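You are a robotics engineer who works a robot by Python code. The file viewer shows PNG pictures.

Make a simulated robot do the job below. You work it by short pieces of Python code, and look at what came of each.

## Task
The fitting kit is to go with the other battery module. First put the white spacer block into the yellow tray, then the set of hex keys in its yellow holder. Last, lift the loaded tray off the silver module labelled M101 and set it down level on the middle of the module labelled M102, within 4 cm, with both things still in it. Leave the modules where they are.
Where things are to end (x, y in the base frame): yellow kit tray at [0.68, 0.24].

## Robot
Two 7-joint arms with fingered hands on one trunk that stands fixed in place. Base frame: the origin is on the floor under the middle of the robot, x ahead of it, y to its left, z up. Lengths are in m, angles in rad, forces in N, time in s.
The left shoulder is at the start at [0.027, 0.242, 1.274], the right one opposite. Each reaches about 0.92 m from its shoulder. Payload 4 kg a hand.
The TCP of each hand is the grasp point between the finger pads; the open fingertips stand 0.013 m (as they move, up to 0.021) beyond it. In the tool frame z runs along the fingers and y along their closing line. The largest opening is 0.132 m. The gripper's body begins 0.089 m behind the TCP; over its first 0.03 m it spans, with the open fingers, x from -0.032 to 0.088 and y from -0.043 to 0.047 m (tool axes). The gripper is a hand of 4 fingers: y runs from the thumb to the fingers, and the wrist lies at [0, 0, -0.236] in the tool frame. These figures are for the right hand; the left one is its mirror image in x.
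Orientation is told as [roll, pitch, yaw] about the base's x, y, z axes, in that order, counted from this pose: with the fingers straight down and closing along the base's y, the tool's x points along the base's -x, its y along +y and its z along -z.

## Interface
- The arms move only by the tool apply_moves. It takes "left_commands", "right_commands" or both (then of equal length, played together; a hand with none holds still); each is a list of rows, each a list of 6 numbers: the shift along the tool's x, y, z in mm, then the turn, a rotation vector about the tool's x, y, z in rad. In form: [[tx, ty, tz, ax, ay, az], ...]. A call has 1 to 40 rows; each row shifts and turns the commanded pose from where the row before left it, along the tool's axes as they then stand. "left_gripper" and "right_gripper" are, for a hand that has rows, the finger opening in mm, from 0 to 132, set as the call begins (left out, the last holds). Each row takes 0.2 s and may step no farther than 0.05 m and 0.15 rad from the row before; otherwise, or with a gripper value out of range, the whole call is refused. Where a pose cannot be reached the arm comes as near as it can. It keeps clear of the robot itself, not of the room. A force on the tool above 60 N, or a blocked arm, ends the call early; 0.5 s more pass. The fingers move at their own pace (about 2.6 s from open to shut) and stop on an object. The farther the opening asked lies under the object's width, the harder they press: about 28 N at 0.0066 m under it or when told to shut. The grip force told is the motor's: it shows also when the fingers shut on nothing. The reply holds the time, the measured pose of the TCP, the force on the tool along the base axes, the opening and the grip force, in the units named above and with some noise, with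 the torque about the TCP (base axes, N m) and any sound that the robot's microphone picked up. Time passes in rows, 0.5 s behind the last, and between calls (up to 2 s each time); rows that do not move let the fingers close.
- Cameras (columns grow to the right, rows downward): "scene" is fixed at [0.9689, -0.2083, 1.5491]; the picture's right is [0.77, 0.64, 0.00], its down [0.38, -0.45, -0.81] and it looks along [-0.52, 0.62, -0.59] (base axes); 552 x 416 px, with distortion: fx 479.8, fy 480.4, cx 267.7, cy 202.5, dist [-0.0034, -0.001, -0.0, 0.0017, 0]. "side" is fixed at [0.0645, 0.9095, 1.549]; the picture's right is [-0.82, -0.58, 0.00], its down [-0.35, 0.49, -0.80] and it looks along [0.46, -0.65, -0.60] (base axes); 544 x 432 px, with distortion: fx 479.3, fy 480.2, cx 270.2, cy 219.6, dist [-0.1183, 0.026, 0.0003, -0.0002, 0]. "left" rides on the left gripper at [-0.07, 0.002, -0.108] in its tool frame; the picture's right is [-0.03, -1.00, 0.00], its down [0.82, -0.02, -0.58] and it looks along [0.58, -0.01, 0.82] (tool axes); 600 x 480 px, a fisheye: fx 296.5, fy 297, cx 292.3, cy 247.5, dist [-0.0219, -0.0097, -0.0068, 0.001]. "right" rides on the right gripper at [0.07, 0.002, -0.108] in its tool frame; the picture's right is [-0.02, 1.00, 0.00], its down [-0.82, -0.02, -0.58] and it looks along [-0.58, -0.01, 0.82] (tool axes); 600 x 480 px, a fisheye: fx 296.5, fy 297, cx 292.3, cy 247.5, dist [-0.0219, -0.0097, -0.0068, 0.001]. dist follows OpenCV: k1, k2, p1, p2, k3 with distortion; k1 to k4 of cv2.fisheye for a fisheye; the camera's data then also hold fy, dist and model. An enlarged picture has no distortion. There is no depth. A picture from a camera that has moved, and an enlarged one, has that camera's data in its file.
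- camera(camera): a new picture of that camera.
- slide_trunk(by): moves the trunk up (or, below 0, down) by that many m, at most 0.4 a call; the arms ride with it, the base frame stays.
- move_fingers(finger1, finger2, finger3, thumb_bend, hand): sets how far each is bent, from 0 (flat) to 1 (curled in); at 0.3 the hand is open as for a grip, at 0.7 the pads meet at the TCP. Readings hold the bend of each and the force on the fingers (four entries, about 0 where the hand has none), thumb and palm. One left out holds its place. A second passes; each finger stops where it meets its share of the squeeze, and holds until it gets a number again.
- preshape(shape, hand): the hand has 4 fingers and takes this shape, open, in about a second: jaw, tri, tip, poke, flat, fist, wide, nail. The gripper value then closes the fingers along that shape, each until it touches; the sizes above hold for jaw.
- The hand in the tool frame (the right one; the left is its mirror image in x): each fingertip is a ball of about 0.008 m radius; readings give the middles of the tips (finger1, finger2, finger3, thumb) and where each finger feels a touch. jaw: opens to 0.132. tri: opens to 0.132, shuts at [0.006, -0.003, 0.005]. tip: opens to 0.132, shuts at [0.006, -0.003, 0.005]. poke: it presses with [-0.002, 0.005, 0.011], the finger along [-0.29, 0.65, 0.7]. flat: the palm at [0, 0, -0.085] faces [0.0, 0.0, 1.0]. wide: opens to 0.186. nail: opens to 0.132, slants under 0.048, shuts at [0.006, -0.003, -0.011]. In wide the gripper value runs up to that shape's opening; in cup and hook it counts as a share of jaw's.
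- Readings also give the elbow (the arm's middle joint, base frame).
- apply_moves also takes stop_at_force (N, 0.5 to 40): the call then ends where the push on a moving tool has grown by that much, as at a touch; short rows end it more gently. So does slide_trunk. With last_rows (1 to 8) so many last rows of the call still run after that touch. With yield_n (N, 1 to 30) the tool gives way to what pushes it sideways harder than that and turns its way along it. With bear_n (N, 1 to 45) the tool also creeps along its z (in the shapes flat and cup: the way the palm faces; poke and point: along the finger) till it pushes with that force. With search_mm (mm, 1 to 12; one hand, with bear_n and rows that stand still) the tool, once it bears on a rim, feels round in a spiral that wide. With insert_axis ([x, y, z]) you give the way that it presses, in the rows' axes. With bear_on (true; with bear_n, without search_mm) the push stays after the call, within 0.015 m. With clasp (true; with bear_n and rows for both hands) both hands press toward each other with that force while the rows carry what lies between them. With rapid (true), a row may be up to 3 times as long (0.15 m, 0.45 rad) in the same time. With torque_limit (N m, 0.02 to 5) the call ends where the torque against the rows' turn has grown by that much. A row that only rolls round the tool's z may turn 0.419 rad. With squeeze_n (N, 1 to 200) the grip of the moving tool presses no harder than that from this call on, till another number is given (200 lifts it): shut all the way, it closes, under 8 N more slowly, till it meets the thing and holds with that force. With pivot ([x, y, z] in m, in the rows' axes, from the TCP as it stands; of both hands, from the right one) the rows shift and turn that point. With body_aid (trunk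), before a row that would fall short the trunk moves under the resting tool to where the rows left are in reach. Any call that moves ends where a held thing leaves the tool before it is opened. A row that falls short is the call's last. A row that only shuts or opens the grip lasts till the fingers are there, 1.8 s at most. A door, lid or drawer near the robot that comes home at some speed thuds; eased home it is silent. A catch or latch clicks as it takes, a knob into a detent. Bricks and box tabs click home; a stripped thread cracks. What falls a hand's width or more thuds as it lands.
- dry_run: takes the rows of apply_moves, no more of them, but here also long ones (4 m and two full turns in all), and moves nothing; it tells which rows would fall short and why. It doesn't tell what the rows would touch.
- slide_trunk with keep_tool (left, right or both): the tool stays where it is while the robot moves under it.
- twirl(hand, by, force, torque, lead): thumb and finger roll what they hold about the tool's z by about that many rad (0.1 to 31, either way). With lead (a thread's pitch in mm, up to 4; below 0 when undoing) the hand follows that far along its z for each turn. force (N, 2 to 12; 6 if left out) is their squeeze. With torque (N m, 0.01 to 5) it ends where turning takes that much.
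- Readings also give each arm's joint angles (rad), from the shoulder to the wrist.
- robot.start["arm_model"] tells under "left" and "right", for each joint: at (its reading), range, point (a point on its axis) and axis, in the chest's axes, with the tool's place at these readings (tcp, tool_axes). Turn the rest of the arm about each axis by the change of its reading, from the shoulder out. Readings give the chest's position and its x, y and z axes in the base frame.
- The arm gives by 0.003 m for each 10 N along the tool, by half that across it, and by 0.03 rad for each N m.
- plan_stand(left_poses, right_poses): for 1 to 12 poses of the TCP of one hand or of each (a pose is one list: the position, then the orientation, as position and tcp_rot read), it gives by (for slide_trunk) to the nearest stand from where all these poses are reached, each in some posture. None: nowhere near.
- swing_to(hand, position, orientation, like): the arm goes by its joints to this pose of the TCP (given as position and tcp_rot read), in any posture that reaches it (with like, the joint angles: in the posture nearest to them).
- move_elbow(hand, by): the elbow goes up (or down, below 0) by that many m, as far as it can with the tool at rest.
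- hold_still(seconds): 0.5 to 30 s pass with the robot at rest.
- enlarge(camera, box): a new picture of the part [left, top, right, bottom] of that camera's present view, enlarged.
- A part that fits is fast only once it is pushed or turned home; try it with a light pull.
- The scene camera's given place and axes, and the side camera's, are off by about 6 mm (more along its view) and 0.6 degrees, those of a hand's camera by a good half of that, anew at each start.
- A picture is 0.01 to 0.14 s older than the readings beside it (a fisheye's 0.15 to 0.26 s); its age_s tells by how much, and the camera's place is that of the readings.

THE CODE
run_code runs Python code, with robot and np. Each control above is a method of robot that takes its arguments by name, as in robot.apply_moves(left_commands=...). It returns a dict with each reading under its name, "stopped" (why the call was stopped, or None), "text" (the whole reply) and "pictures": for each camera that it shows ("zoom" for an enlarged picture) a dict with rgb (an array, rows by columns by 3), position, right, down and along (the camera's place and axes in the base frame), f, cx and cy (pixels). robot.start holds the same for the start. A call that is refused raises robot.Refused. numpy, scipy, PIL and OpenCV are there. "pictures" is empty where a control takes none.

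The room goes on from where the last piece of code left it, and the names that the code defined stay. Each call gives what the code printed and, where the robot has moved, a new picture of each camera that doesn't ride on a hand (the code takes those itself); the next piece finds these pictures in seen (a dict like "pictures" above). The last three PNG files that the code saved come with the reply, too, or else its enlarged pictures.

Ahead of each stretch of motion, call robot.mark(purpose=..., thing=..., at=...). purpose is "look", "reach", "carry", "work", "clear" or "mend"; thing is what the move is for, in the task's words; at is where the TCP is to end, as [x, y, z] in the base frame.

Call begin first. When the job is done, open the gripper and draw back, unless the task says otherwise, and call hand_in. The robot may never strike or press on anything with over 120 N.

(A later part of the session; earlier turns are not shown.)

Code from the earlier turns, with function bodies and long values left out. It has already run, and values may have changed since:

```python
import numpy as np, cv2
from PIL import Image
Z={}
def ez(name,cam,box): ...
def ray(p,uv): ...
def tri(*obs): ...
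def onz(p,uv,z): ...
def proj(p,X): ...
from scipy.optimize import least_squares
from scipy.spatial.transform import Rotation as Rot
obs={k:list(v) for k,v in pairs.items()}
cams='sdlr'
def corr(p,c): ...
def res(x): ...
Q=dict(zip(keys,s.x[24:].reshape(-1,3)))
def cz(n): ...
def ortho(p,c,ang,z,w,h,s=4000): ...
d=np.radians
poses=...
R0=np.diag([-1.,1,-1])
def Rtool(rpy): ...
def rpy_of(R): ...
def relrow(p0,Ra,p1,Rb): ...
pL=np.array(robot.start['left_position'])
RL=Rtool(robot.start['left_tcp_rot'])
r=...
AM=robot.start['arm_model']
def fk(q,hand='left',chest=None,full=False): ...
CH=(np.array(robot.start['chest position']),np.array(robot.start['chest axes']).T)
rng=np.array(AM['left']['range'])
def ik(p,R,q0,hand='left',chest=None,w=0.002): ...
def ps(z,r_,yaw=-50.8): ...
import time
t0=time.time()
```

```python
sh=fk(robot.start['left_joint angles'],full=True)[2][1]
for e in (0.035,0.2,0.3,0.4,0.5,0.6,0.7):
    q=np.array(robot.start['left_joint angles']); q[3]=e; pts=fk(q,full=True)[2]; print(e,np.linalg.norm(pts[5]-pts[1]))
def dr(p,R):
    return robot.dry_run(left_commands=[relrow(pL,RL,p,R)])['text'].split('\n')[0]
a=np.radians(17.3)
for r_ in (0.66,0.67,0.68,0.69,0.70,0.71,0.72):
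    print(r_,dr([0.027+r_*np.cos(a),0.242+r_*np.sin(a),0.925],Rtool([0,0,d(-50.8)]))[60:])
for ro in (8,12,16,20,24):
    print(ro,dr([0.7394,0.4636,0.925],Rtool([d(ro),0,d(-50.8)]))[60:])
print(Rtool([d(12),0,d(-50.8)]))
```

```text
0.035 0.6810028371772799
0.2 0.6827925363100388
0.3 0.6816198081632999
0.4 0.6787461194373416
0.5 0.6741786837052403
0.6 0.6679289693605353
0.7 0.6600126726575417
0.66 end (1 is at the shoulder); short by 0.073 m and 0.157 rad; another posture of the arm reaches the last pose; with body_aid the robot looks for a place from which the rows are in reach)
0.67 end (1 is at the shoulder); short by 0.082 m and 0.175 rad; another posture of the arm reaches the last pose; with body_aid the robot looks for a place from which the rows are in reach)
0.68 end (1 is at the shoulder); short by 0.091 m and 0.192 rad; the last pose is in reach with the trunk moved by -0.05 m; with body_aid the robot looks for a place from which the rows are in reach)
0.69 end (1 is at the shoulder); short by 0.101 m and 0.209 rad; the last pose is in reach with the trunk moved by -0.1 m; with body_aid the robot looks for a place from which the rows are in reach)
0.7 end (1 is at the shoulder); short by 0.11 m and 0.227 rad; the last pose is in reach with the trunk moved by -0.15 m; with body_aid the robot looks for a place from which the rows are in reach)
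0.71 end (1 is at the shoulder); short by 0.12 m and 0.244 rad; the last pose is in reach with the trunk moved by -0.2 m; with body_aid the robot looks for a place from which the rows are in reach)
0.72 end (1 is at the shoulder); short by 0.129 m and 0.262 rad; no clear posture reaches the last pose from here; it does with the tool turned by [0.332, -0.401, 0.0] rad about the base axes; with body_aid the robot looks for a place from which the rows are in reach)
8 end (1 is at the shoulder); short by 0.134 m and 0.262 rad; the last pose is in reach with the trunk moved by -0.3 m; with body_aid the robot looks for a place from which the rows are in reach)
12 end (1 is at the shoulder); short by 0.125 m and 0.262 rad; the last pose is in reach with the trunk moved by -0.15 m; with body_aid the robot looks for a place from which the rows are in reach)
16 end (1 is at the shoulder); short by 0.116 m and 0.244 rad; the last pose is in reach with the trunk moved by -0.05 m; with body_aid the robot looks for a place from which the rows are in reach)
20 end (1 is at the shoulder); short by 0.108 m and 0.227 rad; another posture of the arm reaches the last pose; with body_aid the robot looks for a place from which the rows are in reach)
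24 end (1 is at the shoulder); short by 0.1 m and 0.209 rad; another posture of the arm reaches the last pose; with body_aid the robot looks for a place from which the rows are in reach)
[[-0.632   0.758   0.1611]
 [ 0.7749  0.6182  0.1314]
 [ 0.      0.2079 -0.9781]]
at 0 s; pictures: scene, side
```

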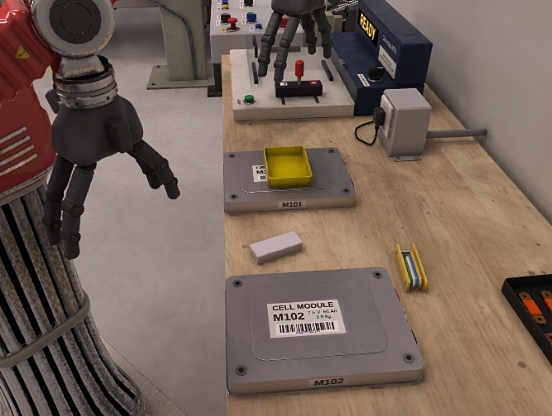

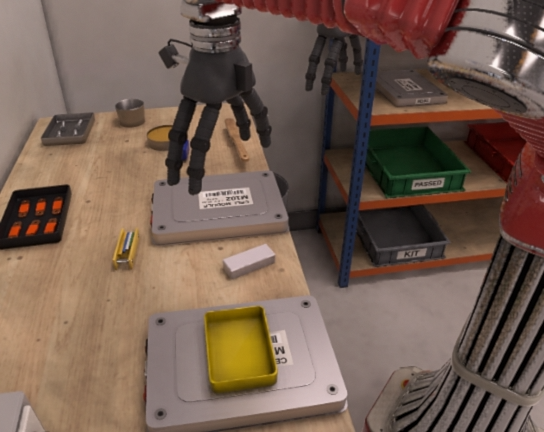

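```python
def chest_at(by):
    s_=np.interp(-by,[0,.1,.2,.3,.4,.5],[0,.011,.03,.055,.087,.122])/0.955
    pit=0.0285+s_/0.3
    return (np.array([0.0085+s_,0.0009,1.2732+by]),Rot.from_euler('y',pit).as_matrix())
def best(p,rpy,chest,n=12):
    R=Rtool(rpy); rs=np.random.RandomState(0); out=[]
    mid=rng.mean(1); half=(rng[:,1]-rng[:,0])/2
    for i in range(n):
        q0=np.array([1.5,0.6,1.0,1.2,-1.3,1.6,-1.0])+rs.randn(7)*[.5,.3,.6,.3,.6,.3,1]
        def f(q):
            a,b=fk(q,'left',chest); return np.r_[a-p,0.3*Rot.from_matrix(b@R.T).as_rotvec(),0.002*((q-mid)/half)**3]
        s=least_squares(f,np.clip(q0,rng[:,0]+.03,rng[:,1]-.03),bounds=(rng[:,0]+.01,rng[:,1]-.01),max_nfev=60)
        if s.x[1]<1.5 and s.x[5]>0: out.append((s.cost,s.x,np.linalg.norm(s.fun[:6])))
    if not out: return None
    out.sort(key=lambda t:t[0]); q=out[0][1]
    return np.round(q,2),round(out[0][2],4),np.round(fk(q,'left',chest,True)[2][3],3)
K={'sp_up':([0.5093,0.3458,1.0],[0,0,d(66)]),'sp':([0.5093,0.3458,0.92],[0,0,d(66)]),'sp-114':([0.5093,0.3458,0.92],[0,0,d(-114)]),
'tr_up':([0.374,0.549,1.03],[0,0,d(-45.3)]),'tr':([0.374,0.549,0.96],[0,0,d(-45.3)]),
'tr_rollnear':([0.39,0.565,0.965],[d(25),0,d(-45.3)]),'tr_rollfar':([0.358,0.533,0.965],[d(-25),0,d(-45.3)]),
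'hex':([0.7394,0.4636,0.925],[d(12),0,d(-50.8)]),'end':([0.683,0.237,0.955],[0,0,d(-45.3)]),'endup':([0.683,0.237,1.0],[0,0,d(-45.3)])}
for by in (0,-0.2):
    print(by)
    for k,(p,rpy) in K.items(): print(' ',k,best(np.array(p),rpy,chest_at(by),5))
```

```text
0
  sp_up (array([ 1.6 ,  1.02, -1.67,  1.71, -1.59,  1.47,  0.27]), np.float64(0.0), array([0.239, 0.528, 1.27 ]))
  sp (array([ 1.39,  0.99, -1.62,  1.65, -1.7 ,  1.36,  0.26]), np.float64(0.0), array([0.242, 0.522, 1.228]))
  sp-114 (array([ 1.44,  0.99, -1.69,  1.65, -1.68,  1.33, -2.88]), np.float64(0.0), array([0.245, 0.522, 1.237]))
  tr_up (array([ 1.91, -0.09,  1.9 ,  1.84,  1.33,  1.21,  2.27]), np.float64(0.0), array([0.368, 0.239, 1.374]))
  tr (array([ 1.79, -0.06,  1.99,  1.81,  1.47,  1.14,  2.23]), np.float64(0.0), array([0.378, 0.25 , 1.33 ]))
  tr_rollnear (array([-0.55,  1.29,  0.46,  2.09, -2.24,  1.4 , -1.95]), np.float64(0.0), array([0.004, 0.587, 1.188]))
  tr_rollfar (array([ 1.27,  1.41, -1.46,  1.46, -1.28,  1.66, -2.33]), np.float64(0.0), array([0.109, 0.588, 1.25 ]))
  hex (array([ 1.39,  0.35, -1.19,  0.18, -2.01,  1.2 , -2.61]), np.float64(0.0218), array([0.364, 0.338, 1.213]))
  end (array([ 1.5 ,  0.32, -1.65,  0.69, -1.54,  1.43, -1.99]), np.float64(0.0), array([0.371, 0.326, 1.237]))
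  endup (array([ 1.58,  0.34, -1.68,  0.74, -1.49,  1.48, -1.97]), np.float64(0.0), array([0.371, 0.333, 1.264]))
-0.2
  sp_up (array([ 2.22,  1.02, -1.8 ,  1.72, -1.27,  1.75,  0.28]), np.float64(0.0), array([0.245, 0.529, 1.17 ]))
  sp (array([ 2.02,  1.07, -1.75,  1.81, -1.4 ,  1.64,  0.31]), np.float64(0.0), array([0.246, 0.539, 1.129]))
  sp-114 (array([ 1.98,  1.08, -1.69,  1.81, -1.41,  1.66, -2.83]), np.float64(0.0), array([0.247, 0.54 , 1.122]))
  tr_up (array([ 2.22, -0.15,  1.54,  1.76,  1.04,  1.57,  2.29]), np.float64(0.0), array([0.366, 0.222, 1.25 ]))
  tr (array([ 2.15, -0.15,  1.64,  1.86,  1.14,  1.45,  2.25]), np.float64(0.0), array([0.379, 0.222, 1.225]))
  tr_rollnear (array([ 2.09, -0.28,  1.57,  2.15,  1.6 ,  1.26,  1.99]), np.float64(0.0), array([0.381, 0.174, 1.205]))
  tr_rollfar (array([2.18, 0.03, 1.78, 1.56, 0.8 , 1.71, 2.44]), np.float64(0.0), array([0.375, 0.284, 1.228]))
  hex (array([ 1.86,  0.52, -1.66,  0.49, -1.62,  1.51, -2.49]), np.float64(0.0), array([0.378, 0.391, 1.118]))
  end (array([ 1.99,  0.43, -1.8 ,  0.93, -1.3 ,  1.64, -1.88]), np.float64(0.0), array([0.381, 0.362, 1.16 ]))
  endup (array([ 2.06,  0.38, -1.83,  0.85, -1.25,  1.7 , -1.92]), np.float64(0.0), array([0.379, 0.348, 1.183]))
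at 0 s; pictures: none, as the robot has not moved
```

```python
def scan(p,rpy,chest,q0,zs):
    R=Rtool(rpy); q=np.array(q0,float)
    for ze in zs:
        def f(q_):
            a,b,pts=fk(q_,'left',chest,True); return np.r_[a-p,0.3*Rot.from_matrix(b@R.T).as_rotvec(),0.05*(pts[3][2]-chest[0][2]-ze)]
        s=least_squares(f,np.clip(q0,rng[:,0]+.03,rng[:,1]-.03),bounds=(rng[:,0]+.01,rng[:,1]-.01),max_nfev=100)
        print('    ',ze,np.round(s.x,2),round(np.linalg.norm(s.fun[:6]),4),np.round(fk(s.x,'left',chest,True)[2][3],3))
for by in (-0.12,-0.2):
    for k in ('tr_up','tr','tr_rollfar'):
        print(by,k); scan(np.array(K[k][0]),K[k][1],chest_at(by),[1.8,1.2,-1.7,1.7,-1.3,1.7,-2.3],(-0.05,0,0.05,0.1,0.18))
for z in (1.2,1.1,1.05):
    print('swing target',z); scan(np.array([0.5093,0.3458,z]),[0,0,d(66)],CH,[1.8,1.0,-1.7,1.7,-1.3,1.7,0.3],(0,0.06,0.12))
```

```text
-0.12 tr_up
     -0.05 [ 2.96  1.6  -2.53  1.83 -1.51  1.91 -2.1 ] 0.0002 [0.069 0.597 1.154]
     0 [ 2.96  1.6  -2.53  1.83 -1.5   1.91 -2.1 ] 0.0 [0.069 0.597 1.155]
     0.05 [ 0.47  1.7  -0.17  1.83 -1.39  1.75 -2.13] 0.0 [0.055 0.594 1.203]
     0.1 [ 0.34  1.86 -0.18  1.83 -1.28  1.58 -2.17] 0.0 [0.048 0.584 1.253]
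     0.18 [ 0.19  2.12 -0.27  1.83 -1.06  1.32 -2.28] 0.0 [0.053 0.549 1.333]
-0.12 tr
     -0.05 [ 2.85  1.69 -2.56  1.87 -1.61  1.81 -2.12] 0.0001 [0.058 0.596 1.122]
     0 [ 1.85  1.63 -1.63  1.87 -1.54  1.7  -2.12] 0.0 [0.053 0.598 1.153]
     0.05 [ 0.54  1.73 -0.45  1.87 -1.43  1.54 -2.13] 0.0 [0.049 0.595 1.203]
     0.1 [ 0.28  1.87 -0.33  1.87 -1.32  1.37 -2.16] 0.0 [0.053 0.584 1.253]
     0.18 [ 0.06  2.14 -0.35  1.87 -1.08  1.09 -2.28] 0.0 [0.076 0.547 1.333]
-0.12 tr_rollfar
     -0.05 [ 0.97  1.46 -0.75  1.55 -1.29  2.   -2.2 ] 0.0001 [0.105 0.592 1.133]
     0 [ 1.56  1.49 -1.4   1.55 -1.24  1.93 -2.22] 0.0 [0.102 0.593 1.153]
     0.05 [ 2.59  1.44 -2.56  1.55 -1.13  1.82 -2.27] 0.0 [0.102 0.591 1.19 ]
     0.1 [ 2.59  1.44 -2.56  1.55 -1.13  1.82 -2.27] 0.0002 [0.102 0.591 1.19 ]
     0.18 [ 2.59  1.43 -2.56  1.55 -1.13  1.82 -2.27] 0.0005 [0.102 0.591 1.191]
-0.2 tr_up
     -0.05 [ 0.27  1.68  0.33  1.77 -1.36  2.   -2.11] 0.0003 [0.081 0.594 1.125]
     0 [ 0.26  1.68  0.33  1.76 -1.36  2.   -2.11] 0.0002 [0.081 0.593 1.125]
     0.05 [ 0.26  1.68  0.33  1.76 -1.35  2.   -2.11] 0.0 [0.081 0.593 1.125]
     0.1 [ 0.42  1.84  0.03  1.76 -1.24  1.83 -2.16] 0.0 [0.062 0.584 1.173]
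     0.18 [ 0.37  2.12 -0.17  1.76 -1.03  1.56 -2.28] 0.0 [0.046 0.548 1.253]
-0.2 tr
     -0.05 [ 2.96  1.64 -2.4   1.86 -1.51  1.99 -2.1 ] 0.0002 [0.079 0.597 1.061]
     0 [ 2.38  1.62 -1.86  1.86 -1.49  1.95 -2.1 ] 0.0 [0.074 0.598 1.073]
     0.05 [ 0.76  1.72 -0.37  1.86 -1.38  1.78 -2.12] 0.0 [0.058 0.595 1.123]
     0.1 [ 0.53  1.87 -0.28  1.86 -1.27  1.61 -2.17] 0.0 [0.049 0.583 1.173]
     0.18 [ 0.34  2.13 -0.33  1.86 -1.06  1.35 -2.28] 0.0 [0.051 0.548 1.253]
-0.2 tr_rollfar
     -0.05 [ 2.84  1.43 -2.56  1.55 -1.09  2.   -2.2 ] 0.0064 [0.11  0.591 1.123]
     0 [ 2.84  1.43 -2.56  1.55 -1.09  2.   -2.2 ] 0.0064 [0.11  0.591 1.123]
     0.05 [ 2.84  1.43 -2.56  1.55 -1.09  2.   -2.2 ] 0.0064 [0.111 0.591 1.123]
     0.1 [ 2.84  1.42 -2.56  1.55 -1.09  2.   -2.2 ] 0.0064 [0.111 0.591 1.124]
     0.18 [ 2.84  1.42 -2.56  1.55 -1.09  2.   -2.2 ] 0.0064 [0.111 0.591 1.124]
swing target 1.2
     0 [ 1.66  0.93 -1.19  1.6  -1.52  2.    0.27] 0.0001 [0.26 0.51 1.3 ]
     0.06 [ 1.84  0.96 -1.46  1.6  -1.41  1.88  0.25] 0.0 [0.248 0.515 1.333]
     0.12 [ 2.18  0.93 -1.94  1.6  -1.23  1.67  0.2 ] 0.0 [0.229 0.51  1.393]
swing target 1.1
     0 [ 1.56  1.   -1.35  1.7  -1.57  1.77  0.27] 0.0 [0.243 0.526 1.273]
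     0.06 [ 1.91  1.   -1.82  1.7  -1.4   1.56  0.25] 0.0 [0.235 0.525 1.333]
     0.12 [ 2.21  0.91 -2.25  1.7  -1.23  1.36  0.2 ] 0.0 [0.231 0.509 1.393]
swing target 1.05
     0 [ 1.59  1.02 -1.52  1.71 -1.57  1.61  0.27] 0.0 [0.238 0.529 1.273]
     0.06 [ 1.93  0.99 -1.99  1.71 -1.41  1.41  0.25] 0.0 [0.238 0.523 1.333]
     0.12 [ 2.2   0.87 -2.39  1.71 -1.22  1.21  0.2 ] 0.0 [0.241 0.501 1.393]
at 0 s; pictures: none, as the robot has not moved
```

```python
for k in ('tr_up','tr','tr_rollfar'):
    print(k); scan(np.array(K[k][0]),K[k][1],CH,[0.8,1.3,-0.9,1.7,-1.5,1.7,-2.2],(-0.15,-0.1,-0.05))
def simswing(qa,qb):
    for t in np.linspace(0,1,11):
        a,b,pts=fk(np.array(qa)*(1-t)+np.array(qb)*t,full=True); print(round(t,1),a,np.round(np.degrees(rpy_of(b))),pts[3])
scan(np.array([0.5093,0.3458,1.03]),[0,0,d(66)],CH,[1.8,1.0,-1.7,1.7,-1.3,1.7,0.3],(-0.08,-0.04,0))
simswing(robot.start['left_joint angles'],[1.36,1.0,-1.25,1.71,-1.67,1.68,0.27])
```

```text
tr_up
     -0.15 [ 2.6   1.62 -2.56  1.84 -1.61  1.59 -2.12] 0.0007 [0.049 0.597 1.26 ]
     -0.1 [ 2.59  1.62 -2.56  1.84 -1.61  1.59 -2.12] 0.0004 [0.049 0.597 1.261]
     -0.05 [ 2.59  1.61 -2.56  1.84 -1.6   1.59 -2.12] 0.0002 [0.049 0.597 1.261]
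tr
     -0.15 [ 0.01  1.11  0.2   1.81 -1.99  1.83 -2.23] 0.0 [0.055 0.563 1.123]
     -0.1 [-0.06  1.28  0.13  1.81 -1.85  1.67 -2.17] 0.0 [0.049 0.583 1.173]
     -0.05 [-0.13  1.43  0.06  1.81 -1.73  1.5  -2.13] 0.0 [0.05  0.594 1.223]
tr_rollfar
     -0.15 [ 0.38  1.18 -0.2   1.46 -1.63  2.   -2.29] 0.0001 [0.104 0.567 1.152]
     -0.1 [ 0.44  1.25 -0.34  1.46 -1.55  1.92 -2.29] 0.0 [0.102 0.575 1.173]
     -0.05 [ 0.81  1.38 -0.9   1.46 -1.37  1.75 -2.31] 0.0 [0.105 0.586 1.223]
     -0.08 [ 1.16  0.95 -0.98  1.71 -1.79  1.82  0.24] 0.0 [0.239 0.516 1.193]
     -0.04 [ 1.36  1.01 -1.28  1.71 -1.68  1.68  0.26] 0.0 [0.238 0.526 1.233]
     0 [ 1.6   1.02 -1.59  1.71 -1.57  1.55  0.27] 0.0 [0.238 0.529 1.273]
0.0 [0.4376 0.4844 1.2396] [ 0. -0.  0.] [0.1129 0.5294 1.466 ]
0.1 [0.4094 0.5346 1.2215] [-2. -1. 15.] [0.0775 0.5539 1.4384]
0.2 [0.3864 0.5658 1.1903] [-4.  0. 28.] [0.0527 0.5732 1.4024]
0.3 [0.3735 0.5778 1.1511] [-7.  3. 38.] [0.0404 0.587  1.3615]
0.4 [0.3726 0.5717 1.1099] [-8.  7. 47.] [0.0414 0.595  1.3196]
0.5 [0.3833 0.5501 1.0724] [-8. 10. 53.] [0.0554 0.597  1.2807]
0.6 [0.4033 0.5162 1.0431] [-7. 12. 58.] [0.0808 0.5932 1.2485]
0.7 [0.4293 0.4741 1.0246] [-5. 13. 61.] [0.1154 0.5837 1.2258]
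0.8 [0.4579 0.428  1.0179] [-3. 11. 63.] [0.1557 0.5689 1.2151]
0.9 [0.4863 0.3818 1.0223] [-2.  7. 65.] [0.1982 0.5491 1.2173]
1.0 [0.5129 0.3388 1.0368] [-1.  1. 66.] [0.2391 0.5251 1.2326]
at 0 s; pictures: none, as the robot has not moved
```

```python
def show(r):
    for k in ['stopped','t','left_position','left_tcp_rot','left_ft_force','left_torque','left_gripper_width','left_gripper_force','left_finger forces','left_fingertips','left_joint angles','left_elbow','chest position']:
        print(k,r.get(k))
    ex=[l for l in r['text'].split('\n') if not l.startswith(('left_','right_','t:','chest','trunk'))]
    if ex: print(ex)
robot.mark(purpose='reach',thing='white spacer block',at=[0.5093,0.3458,0.922])
r=robot.swing_to(hand='left',position=[0.5093,0.3458,1.04],orientation=[0,0,float(d(66))],like=[1.36,1.01,-1.28,1.71,-1.68,1.70,0.26])
show(r); last=r
pic=robot.camera(camera='left')['pictures']['left']; Image.fromarray(pic['rgb']).save('a.png')
print({a:b for a,b in pic.items() if a!='rgb'})
```

```text
stopped None
t 5.4
left_position [0.5099, 0.3461, 1.0398]
left_tcp_rot [0.0, 0.002, 1.152]
left_ft_force [0.9, -0.9, -0.2]
left_torque [0.01, 0.01, 0.01]
left_gripper_width 0.1318
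left_gripper_force 0.1
left_finger forces [0.0, 0.0, 0.0, 0.0, 0.0, 0.0]
left_fingertips [[-0.0178, 0.0737, 0.0045], [0.0178, 0.0737, 0.0053], [0.0182, -0.0739, 0.0054], [-0.018, -0.0744, 0.005]]
left_joint angles [1.351, 1.002, -1.227, 1.71, -1.682, 1.721, 0.258]
left_elbow [0.2365, 0.5268, 1.2345]
chest position [0.0087, -0.0011, 1.2747]
{'position': array([0.5359, 0.4126, 1.1468]), 'right': array([ 0.9231, -0.3848, -0.0012]), 'down': array([-0.313 , -0.7527,  0.5792]), 'along': array([-0.2237, -0.5342, -0.8153]), 'f': 296.5, 'cx': 292.3, 'cy': 247.5, 'fy': 297.0, 'dist': array([-0.0219, -0.0097, -0.0068,  0.001 ]), 'model': 'fisheye', 'age_s': 0.196}
at 5 s; pictures: scene, side, a.png
```

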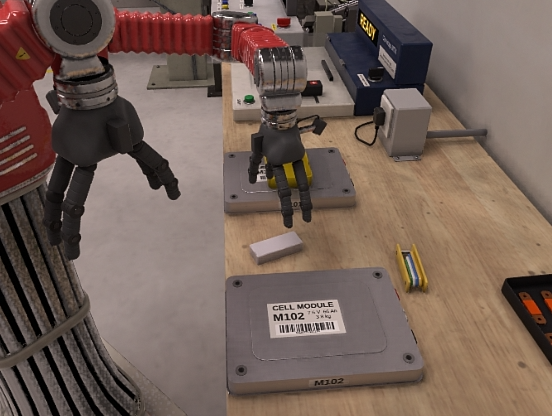

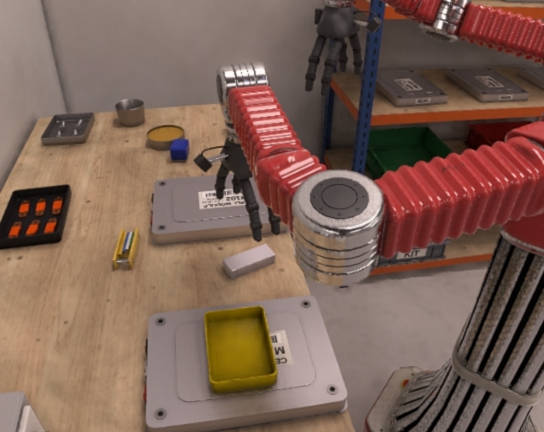

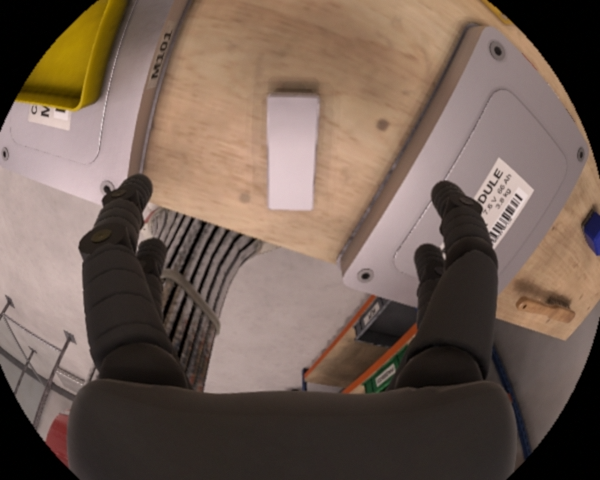

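```python
Z['m_raw']=pic
ez('m_sp','left',[215,75,400,225]); ez('m_102','left',[330,20,530,300]); ez('s_h1','scene',[235,140,335,240])
```

```text
at 5 s; pictures: 102_zoom.png, 103_zoom.png, 104_zoom.png
```

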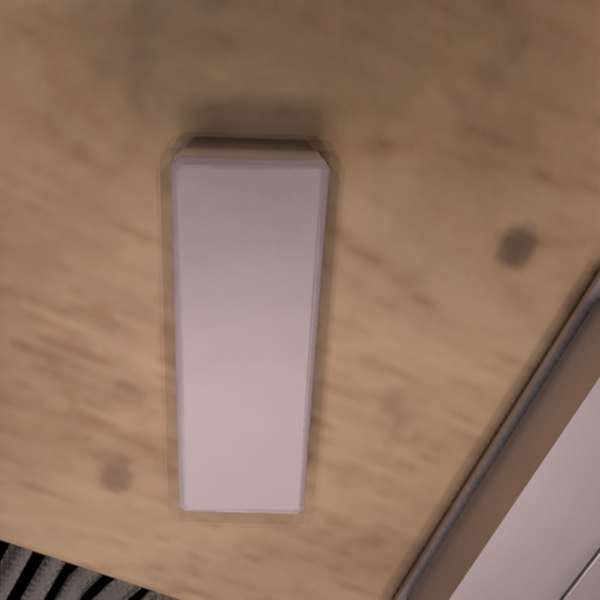

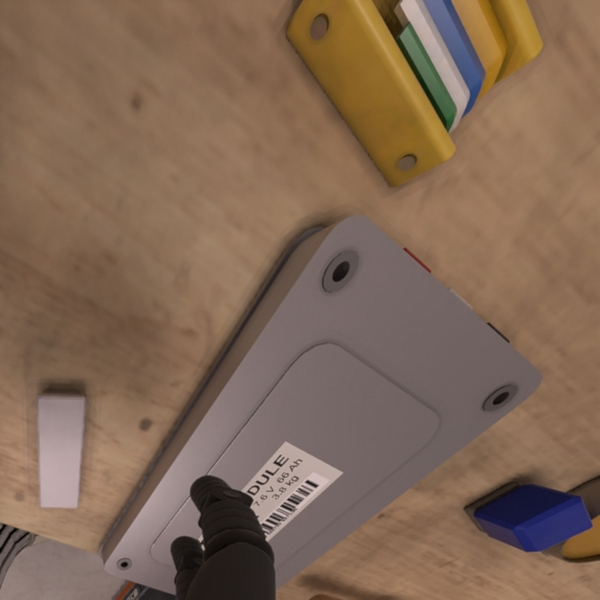

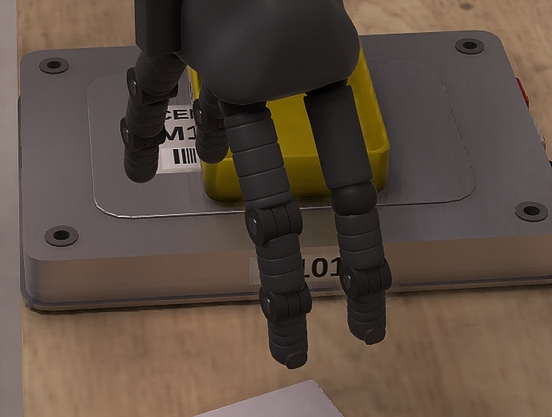

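```python
def pose(r): return np.array(r['left_position']),Rtool(r['left_tcp_rot'])
def tips(r):
    p,R=pose(r); return p+np.array(r['left_fingertips'])@R.T
T1=tips(last); print(T1, proj(cz('s_h1'),T1))
obs['k1']=[('s_sp',(65,199)),('d_sp',(478,273)),('r_102',(346,120)),('m_sp',(116,476))]
obs['k2']=[('d_sp',(81,135)),('r_102',(294,296)),('l_sp',(96,340)),('m_sp',(517,247)),('m_102',(145,424))]
for k,n,uv in [('102b','m_102',(340,271)),('102d','m_102',(501,398)),('102a','m_102',(124,564)),('101a','m_raw',(5,154)),
  ('spb','m_sp',(176,160)),('spd','m_sp',(326,164)),('spa','m_sp',(182,510)),('spc','m_sp',(301,512))]:
    obs[k].append((n,uv))
fixed=[]
def camof(n): return {'s':'s','d':'d','r':'r'}.get(n[0],'l')
def corr2(p,c):
    A=np.array([p['right'],p['down'],p['along']]).T
    return corr(p,np.r_[A@c[:3],A@c[3:]])
def fit():
    global C2,Q
    keys=list(obs)
    def res(x):
        C={c:x[6*i:6*i+6] for i,c in enumerate(cams)}
        X=x[24:].reshape(-1,3); r=[]; cc={}
        def g(n):
            if n not in cc: cc[n]=corr2(Z[n],C[camof(n)])
            return cc[n]
        for k,Xk in zip(keys,X):
            w=1. if k[0]=='1' else 0.4
            for n,uv in obs[k]: r+=list(w*(proj(g(n),Xk)[0]-uv))
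        for n,Xk,uv,w in fixed: r+=list(w*(proj(g(n),Xk)[0]-uv))
        for c in cams:
            s=1 if c in'sd' else .55
            r+=list(C[c][:3]/(0.005*s))+list(C[c][3:]/(0.007*s))
        zs=[X[keys.index(k)][2] for k in keys if k[0]=='1']
        r+=list((zs-np.mean(zs))/0.0004)
        return np.array(r)
    x0=np.r_[np.zeros(24),np.concatenate([Q[k] if k in Q else tri(*[(Z[n],uv) for n,uv in obs[k]])[0] for k in keys])]
    s=least_squares(res,x0)
    C2={c:s.x[6*i:6*i+6] for i,c in enumerate(cams)}
    Q=dict(zip(keys,s.x[24:].reshape(-1,3)))
    print(C2,np.sqrt(np.mean(s.fun**2)),Q['k1'],Q['k2'])
    for g in['101','102','sp','hx','tr']:
        a,b,c,d_=[Q[g+t] for t in 'abcd']
        u=(b-a+d_-c)/2; v=(c-a+d_-b)/2
        print(g,(a+b+c+d_)/4,round(np.linalg.norm(u),4),round(np.degrees(np.arctan2(u[1],u[0])),1),round(np.linalg.norm(v),4),round(np.degrees(np.arctan2(v[1],v[0])),1))
def cz(n): return corr2(Z[n],C2[camof(n)])
fit()
print(proj(cz('s_h1'),T1))
im=Z['s_h1']['rgb'].copy(); im=(255*(im/255.)**0.6).astype(np.uint8); im=cv2.resize(im,None,fx=2,fy=2,interpolation=cv2.INTER_CUBIC)
for X in T1:
    u=proj(cz('s_h1'),X)[0]; rr=0.008*Z['s_h1']['f']/((X-Z['s_h1']['position'])@Z['s_h1']['along'])
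    cv2.circle(im,(int(u[0]*2+.5),int(u[1]*2+.5)),int(rr*2),(0,255,0),1)
Image.fromarray(im).save('a.png')
```

```text
[[0.4498 0.3923 1.0353]
 [0.4353 0.3598 1.0345]
 [0.57   0.2994 1.0344]
 [0.5852 0.3323 1.0348]] [[204.7621 146.5138]
 [135.4728 166.5024]
 [282.4775 345.9054]
 [360.4391 321.7973]]
{'s': array([-0.007 , -0.0019,  0.0045, -0.0017, -0.0122,  0.0007]), 'd': array([ 0.0039,  0.0004, -0.002 ,  0.004 ,  0.0017, -0.0035]), 'l': array([ 0.0015,  0.003 , -0.0025, -0.0033, -0.0043,  0.    ]), 'r': array([-0.0026, -0.0015,  0.0035,  0.0007, -0.0036, -0.0027])} 0.4316919040841745 [0.4471 0.3161 0.8995] [0.5895 0.3362 0.8997]
101 [0.3706 0.5457 0.9338] 0.2517 44.9 0.1756 -45.1
102 [0.6806 0.2351 0.9338] 0.2513 44.9 0.1755 -45.1
sp [0.5073 0.3438 0.9228] 0.0975 65.8 0.0375 -23.9
hx [0.7374 0.462  0.9259] 0.0311 38.8 0.1018 -50.6
tr [0.3723 0.547  0.9631] 0.0946 44.6 0.1328 -45.2
[[210.6014 146.1643]
 [141.3858 166.1707]
 [288.9848 345.6187]
 [366.8573 321.4961]]
at 5 s; pictures: a.png
```

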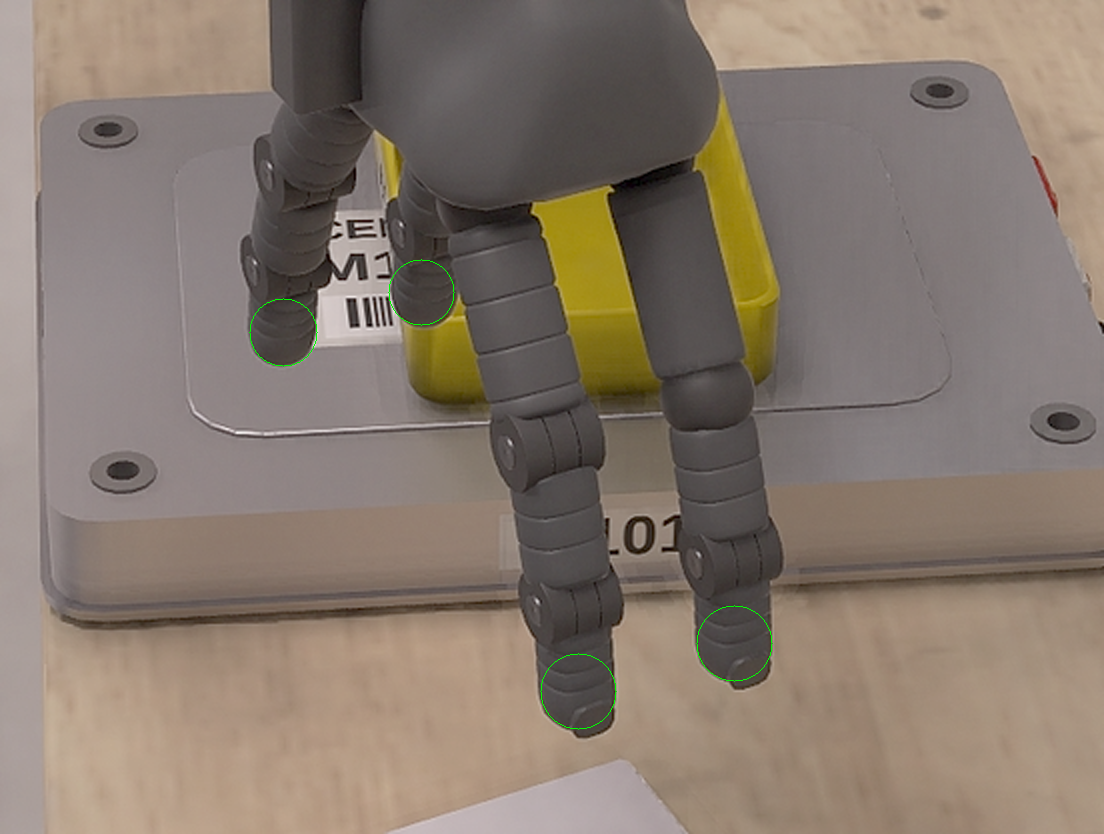

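```python
for X,uv in zip(T1,[(212,147),(141,166),(288.5,346.5),(366.5,322)]): fixed.append(('s_h1',X,np.array(uv),0.5))
from scipy.spatial.transform import Slerp
from scipy.interpolate import PchipInterpolator
cmd=[np.array([0.5093,0.3458,1.04]),Rtool([0,0,d(66)])]
def plan(wps,n,start=None,ease=True,ts=None):
    p0,R_0=start if start is not None else cmd
    Ps=np.array([p0]+[np.array(w[0],float) for w in wps]); Rs=[R_0]+[w[1] for w in wps]
    E=np.array([rpy_of(R) for R in Rs]); E[:,2]=np.unwrap(E[:,2])
    if ts is None:
        L=np.maximum(np.linalg.norm(np.diff(Ps,axis=0),axis=1),0.25*np.linalg.norm(np.diff(E,axis=0),axis=1))+1e-6
        ts=np.r_[0,np.cumsum(L)]/L.sum()
    f=PchipInterpolator(ts,np.c_[Ps,E])
    u=np.linspace(0,1,n+1)
    if ease: u=0.35*u+0.65*(1-np.cos(np.pi*u))/2
    S=f(u); out=[(s[:3],Rtool(s[3:])) for s in S]
    rows=[relrow(*out[i],*out[i+1]) for i in range(n)]
    a=np.array(rows); print('max step',np.linalg.norm(a[:,:3],axis=1).max().round(1),np.linalg.norm(a[:,3:],axis=1).max().round(3))
    return rows,out
def go(wps,n,grip=None,ease=True,ts=None,**kw):
    global cmd,last
    rows,out=plan(wps,n,ease=ease,ts=ts)
    if grip is not None: kw['left_gripper']=grip
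    r=robot.apply_moves(left_commands=rows,**kw); last=r
    cmd=list(out[-1]) if not r['stopped'] else list(pose(r))
    show(r); print('err mm',(np.array(r['left_position'])-out[-1][0])*1000)
    return r
Rsp=Rtool([0,0,d(66)])
r=go([([0.5073,0.3438,0.930],Rsp)],8,grip=54)
print(tips(r))
pic=robot.camera(camera='left')['pictures']['left']; Image.fromarray(pic['rgb']).save('a.png')
Image.fromarray(ez('s_g1','scene',[230,180,330,280])['rgb']).save('b.png')
```

```text
max step 18.5 0.0
stopped None
t 7.5
left_position [0.5076, 0.3442, 0.9295]
left_tcp_rot [0.0, 0.002, 1.152]
left_ft_force [0.9, -0.7, 0.0]
left_torque [0.02, 0.03, 0.0]
left_gripper_width 0.0511
left_gripper_force 0.1
left_finger forces [0.0, 0.1, 0.0, 0.1, 0.1, 0.1]
left_fingertips [[-0.0175, 0.0337, 0.0051], [0.0175, 0.0335, 0.0048], [0.0186, -0.0338, 0.005], [-0.0177, -0.035, 0.0051]]
left_joint angles [1.175, 0.988, -1.29, 1.676, -1.805, 1.518, 0.243]
left_elbow [0.2325, 0.5201, 1.1911]
chest position [0.0087, -0.001, 1.2747]
["left joints allow a turn about the tool's z of: [3.142, -2.793]"]
err mm [ 0.3  0.4 -0.5]
[[0.4839 0.3739 0.9244]
 [0.4699 0.3418 0.9247]
 [0.5309 0.3135 0.9245]
 [0.5468 0.3461 0.9244]]
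at 8 s; pictures: scene, side, a.png, b.png
```

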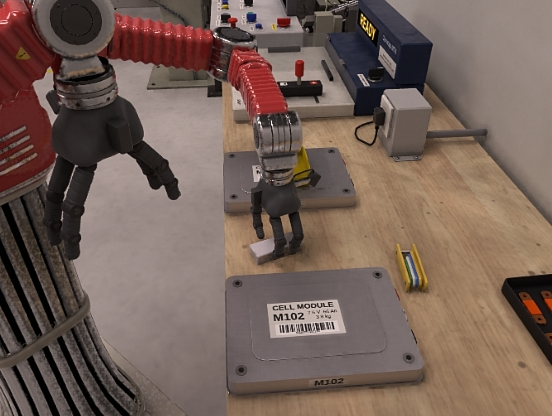

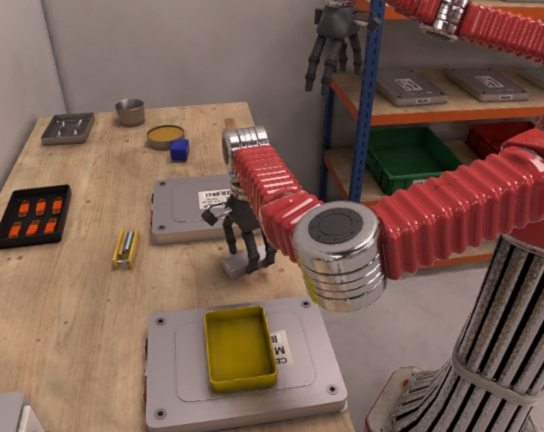

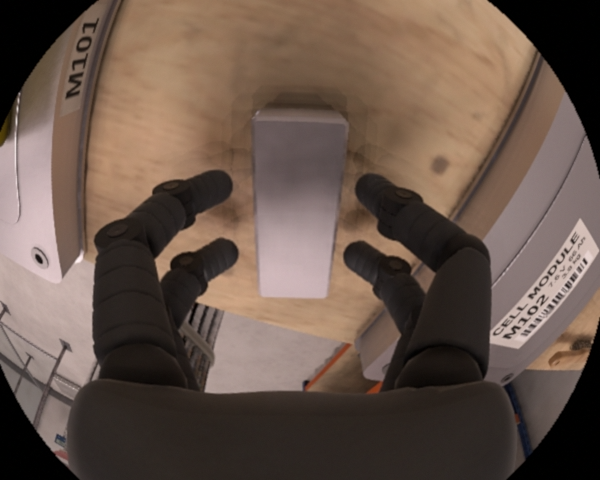

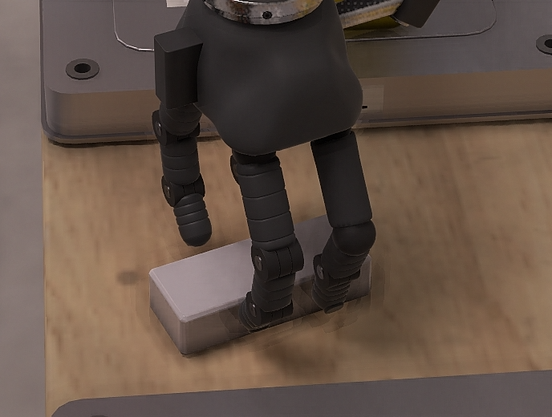

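```python
Z['m2']=pic
def toolplane(p,r,x0,s=4000,yr=0.09,z0=-0.09,z1=0.04):
    P_,R=pose(r)
    ys=np.arange(yr,-yr,-1/s); zs=np.arange(z0,z1,1/s); gy,gz=np.meshgrid(ys,zs)
    X=P_+np.c_[np.full(gy.size,x0),gy.ravel(),gz.ravel()]@R.T
    uv=proj(p,X).astype(np.float32).reshape(gy.shape+(2,))
    im=cv2.remap(np.ascontiguousarray(p['rgb']),uv[...,0],uv[...,1],cv2.INTER_CUBIC)
    im=(255*(im/255.)**0.6).astype(np.uint8)
    for y in np.arange(-0.08,0.081,0.01):
        for z in np.arange(-0.08,0.031,0.01):
            cv2.circle(im,(int((yr-y)*s),int((z-z0)*s)),2 if abs(y)>1e-6 and abs(z)>1e-6 else 3,(255,0,0) if abs(y)>1e-6 and abs(z)>1e-6 else (0,255,0),-1)
    return im
Image.fromarray(np.hstack([toolplane(cz('m2'),last,-0.018),toolplane(cz('m2'),last,0.018)])).save('a.png')
ez('d_g1','side',[195,185,300,290])
Image.fromarray(np.hstack([toolplane(cz('d_g1'),last,-0.018),toolplane(cz('s_g1'),last,0.018)])).save('b.png')
```

```text
at 8 s; pictures: a.png, b.png
```

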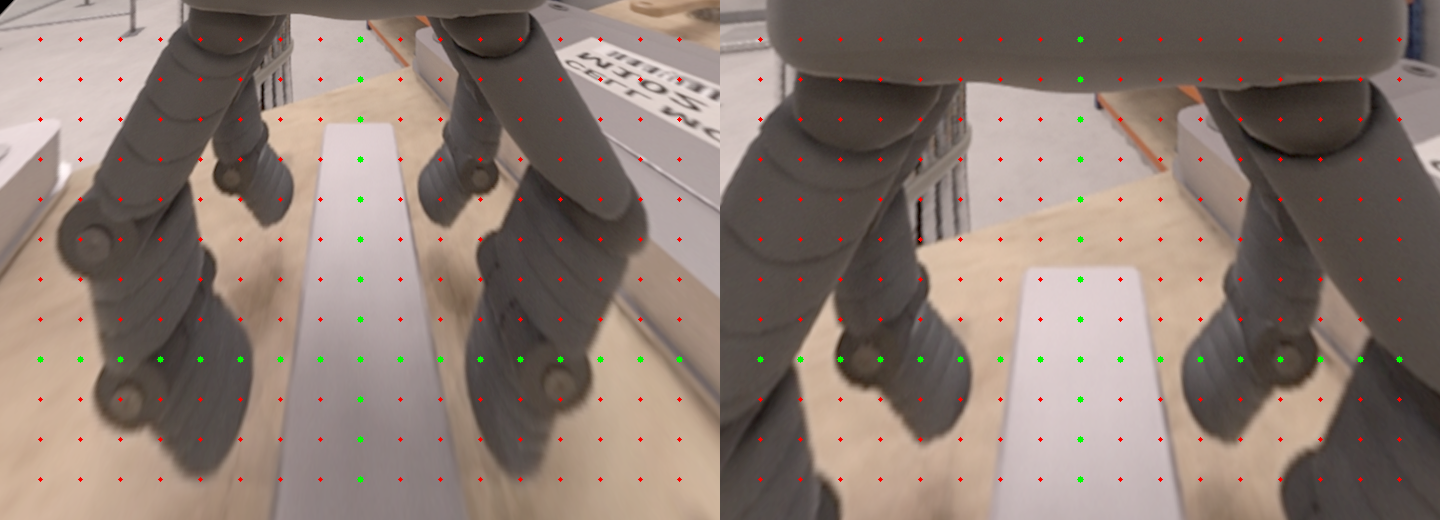

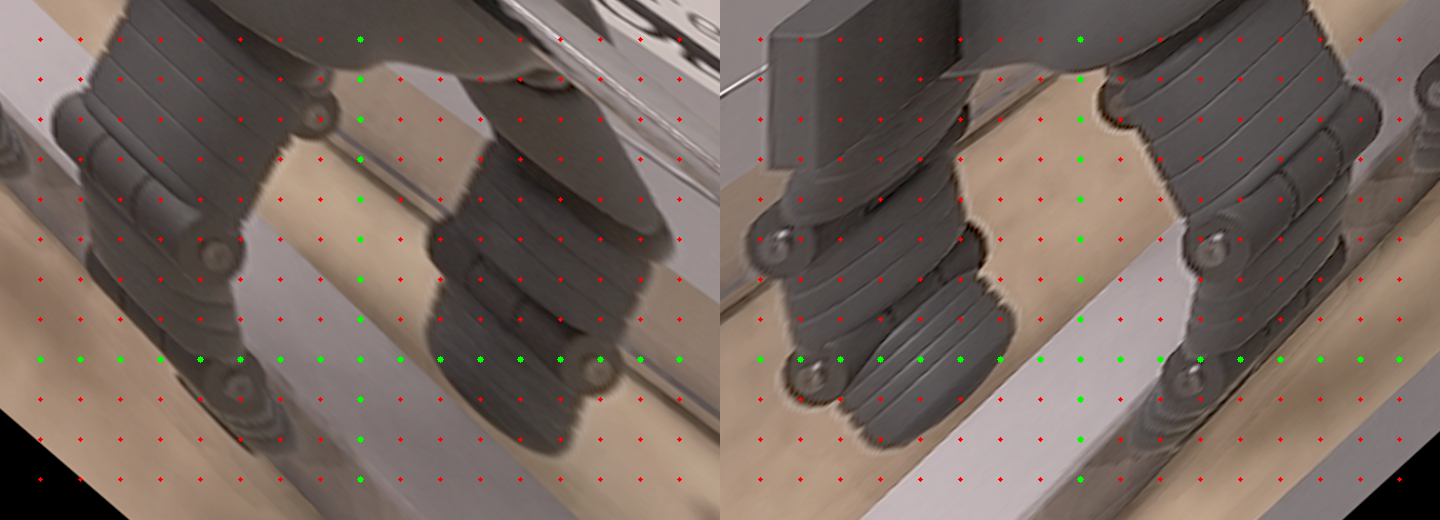

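```python
c4=[onz(cz('m2'),uv,0.9228) for uv in[(253,120),(347,122),(260,296),(327,297)]]
print(np.mean(c4,0),c4)
r=go([([0.5073,0.3438,0.9235],Rsp)],2)
r=robot.apply_moves(left_commands=[[0]*6],left_gripper=0,squeeze_n=16); last=r; show(r); print(tips(r))
pic=robot.camera(camera='left')['pictures']['left']; Image.fromarray(pic['rgb']).save('a.png')
Image.fromarray(ez('s_g2','scene',[235,200,320,280])['rgb']).save('b.png')
```

```text
[0.509  0.3438 0.9228] [array([0.5114, 0.3949, 0.9228]), array([0.5457, 0.3799, 0.9228]), array([0.4722, 0.3078, 0.9228]), array([0.5067, 0.2926, 0.9228])]
max step 3.3 0.0
stopped None
t 8.4
left_position [0.5082, 0.3441, 0.9249]
left_tcp_rot [0.0, 0.002, 1.152]
left_ft_force [0.7, -0.9, -0.7]
left_torque [-0.02, 0.0, 0.0]
left_gripper_width 0.0541
left_gripper_force 0.1
left_finger forces [0.0, 0.0, 0.0, 0.0, 0.0, 0.0]
left_fingertips [[-0.0183, 0.0352, 0.005], [0.0184, 0.0345, 0.0052], [0.0182, -0.0353, 0.0048], [-0.0177, -0.035, 0.0051]]
left_joint angles [1.166, 0.981, -1.293, 1.665, -1.812, 1.508, 0.239]
left_elbow [0.2308, 0.5184, 1.1921]
chest position [0.0087, -0.0011, 1.2747]
["left joints allow a turn about the tool's z of: [3.142, -2.793]"]
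err mm [0.9 0.3 1.4]
stopped None
t 9.8
left_position [0.5064, 0.3446, 0.9217]
left_tcp_rot [0.0, 0.002, 1.152]
left_ft_force [-0.1, -0.4, 0.1]
left_torque [0.01, -0.01, 0.0]
left_gripper_width 0.0353
left_gripper_force 15.9
left_finger forces [14.4, 14.5, 14.6, 0.0, 14.4, 0.0]
left_fingertips [[-0.0175, 0.0262, 0.0049], [0.0177, 0.0258, 0.0047], [0.0176, -0.0245, 0.0049], [-0.0176, -0.0241, 0.0047]]
left_joint angles [1.166, 0.983, -1.295, 1.667, -1.813, 1.506, 0.239]
left_elbow [0.2328, 0.5179, 1.19]
chest position [0.0088, -0.001, 1.2746]
["left joints allow a turn about the tool's z of: [3.142, -2.793]"]
[[0.4896 0.3712 0.9168]
 [0.4756 0.3389 0.917 ]
 [0.5216 0.3185 0.9168]
 [0.5356 0.3509 0.917 ]]
at 10 s; pictures: scene, side, a.png, b.png
```

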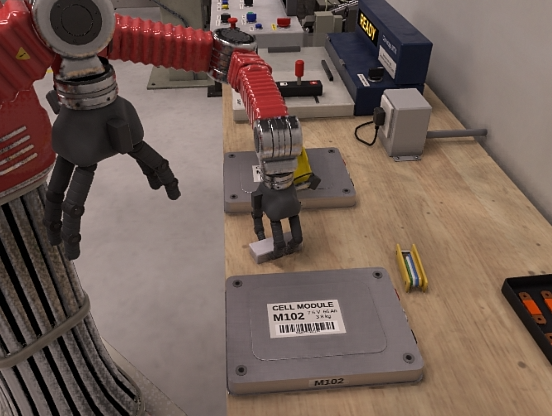

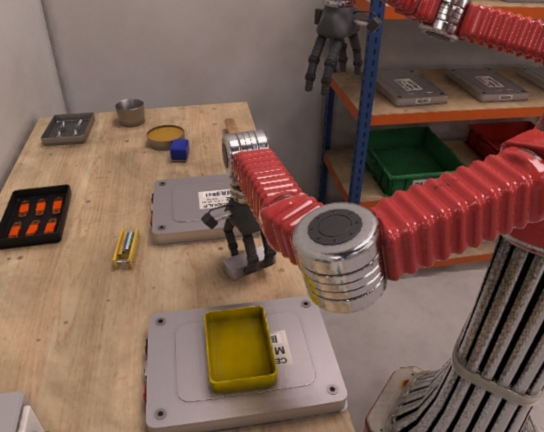

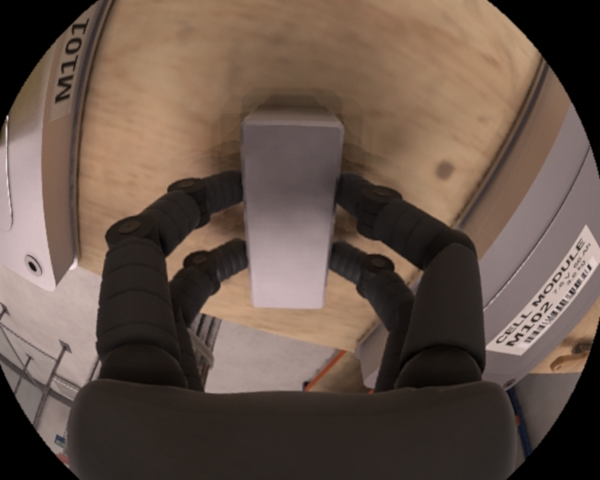

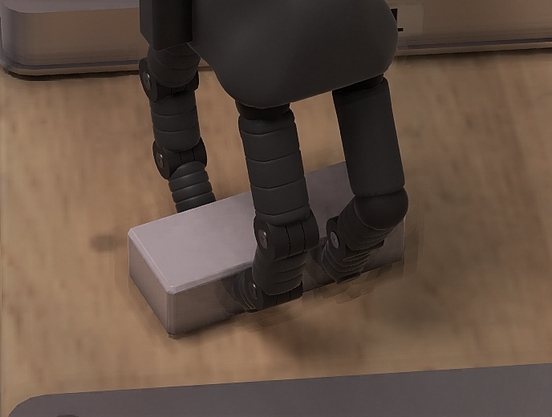

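```python
ang=d(44.7); U=np.array([np.cos(ang),np.sin(ang),0]); V=np.array([-np.sin(ang),np.cos(ang),0]); ez_=np.array([0,0,1.])
TC=np.array([0.3720,0.5473,0.9335])
Rpl=Rtool([d(-22),0,d(-45.3)])
edge=TC+U*(-0.0475+0.0435)+ez_*0.0035
Ppl=edge-Rpl@np.array([0,0.0208,0.0221]); print(Ppl)
wps=[([0.503,0.350,0.965],Rtool([0,0,d(60)])),([0.445,0.445,1.02],Rtool([d(-8),0,d(5)])),(Ppl+[0.006,-0.008,0.052],Rtool([d(-20),0,d(-41)])),(Ppl+[0,0,0.036],Rpl)]
rows,out=plan(wps,22,ts=[0,0.14,0.52,0.92,1])
for p,R in out: print(p,np.degrees(rpy_of(R)).round(0))
rows2,_=plan([(Ppl,Rpl)],3,start=out[-1])
print(robot.dry_run(left_commands=rows+rows2)['text'])
```

```text
[0.3613 0.5367 0.9653]
max step 23.1 0.185
[0.5073 0.3438 0.9235] [ 0.  0. 66.]
[0.5072 0.344  0.93  ] [ 0.  0. 66.]
[0.5067 0.3446 0.9386] [ 0.  0. 65.]
[0.5057 0.3461 0.9487] [ 0.  0. 63.]
[0.5041 0.3483 0.9593] [ 0.  0. 61.]
[0.5019 0.3516 0.9689] [-0.  0. 59.]
[0.4977 0.3588 0.979 ] [-0.  0. 54.]
[0.491  0.3705 0.9897] [-1.  0. 47.]
[0.4821 0.3861 1.0001] [-3.  0. 38.]
[0.4715 0.4042 1.0093] [-4.  0. 28.]
[0.4599 0.423  1.0163] [-6.  0. 17.]
[0.4485 0.4402 1.0198] [-7.  0.  8.]
[0.4372 0.4548 1.02  ] [-9.  0. -0.]
[0.4244 0.4694 1.0199] [-11.   0.  -9.]
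[0.411  0.4834 1.0197] [-13.   0. -16.]
[0.3983 0.4963 1.0193] [-15.   0. -23.]
[0.3871 0.5075 1.0189] [-16.   0. -29.]
[0.3781 0.5167 1.0184] [-18.   0. -34.]
[0.3714 0.5239 1.0178] [-19.   0. -38.]
[0.3671 0.5291 1.0172] [-20.   0. -41.]
[0.3643 0.5327 1.0126] [-21.   0. -43.]
[0.3625 0.5351 1.0061] [-22.   0. -44.]
[0.3613 0.5367 1.0013] [-22.   0. -45.]
max step 15.9 0.0
every row is in reach
left fingertips at the last pose, as now bent (base frame): [[0.39, 0.54, 0.951], [0.364, 0.565, 0.951], [0.332, 0.533, 0.97], [0.357, 0.507, 0.97]]
at 10 s; pictures: scene, side
```

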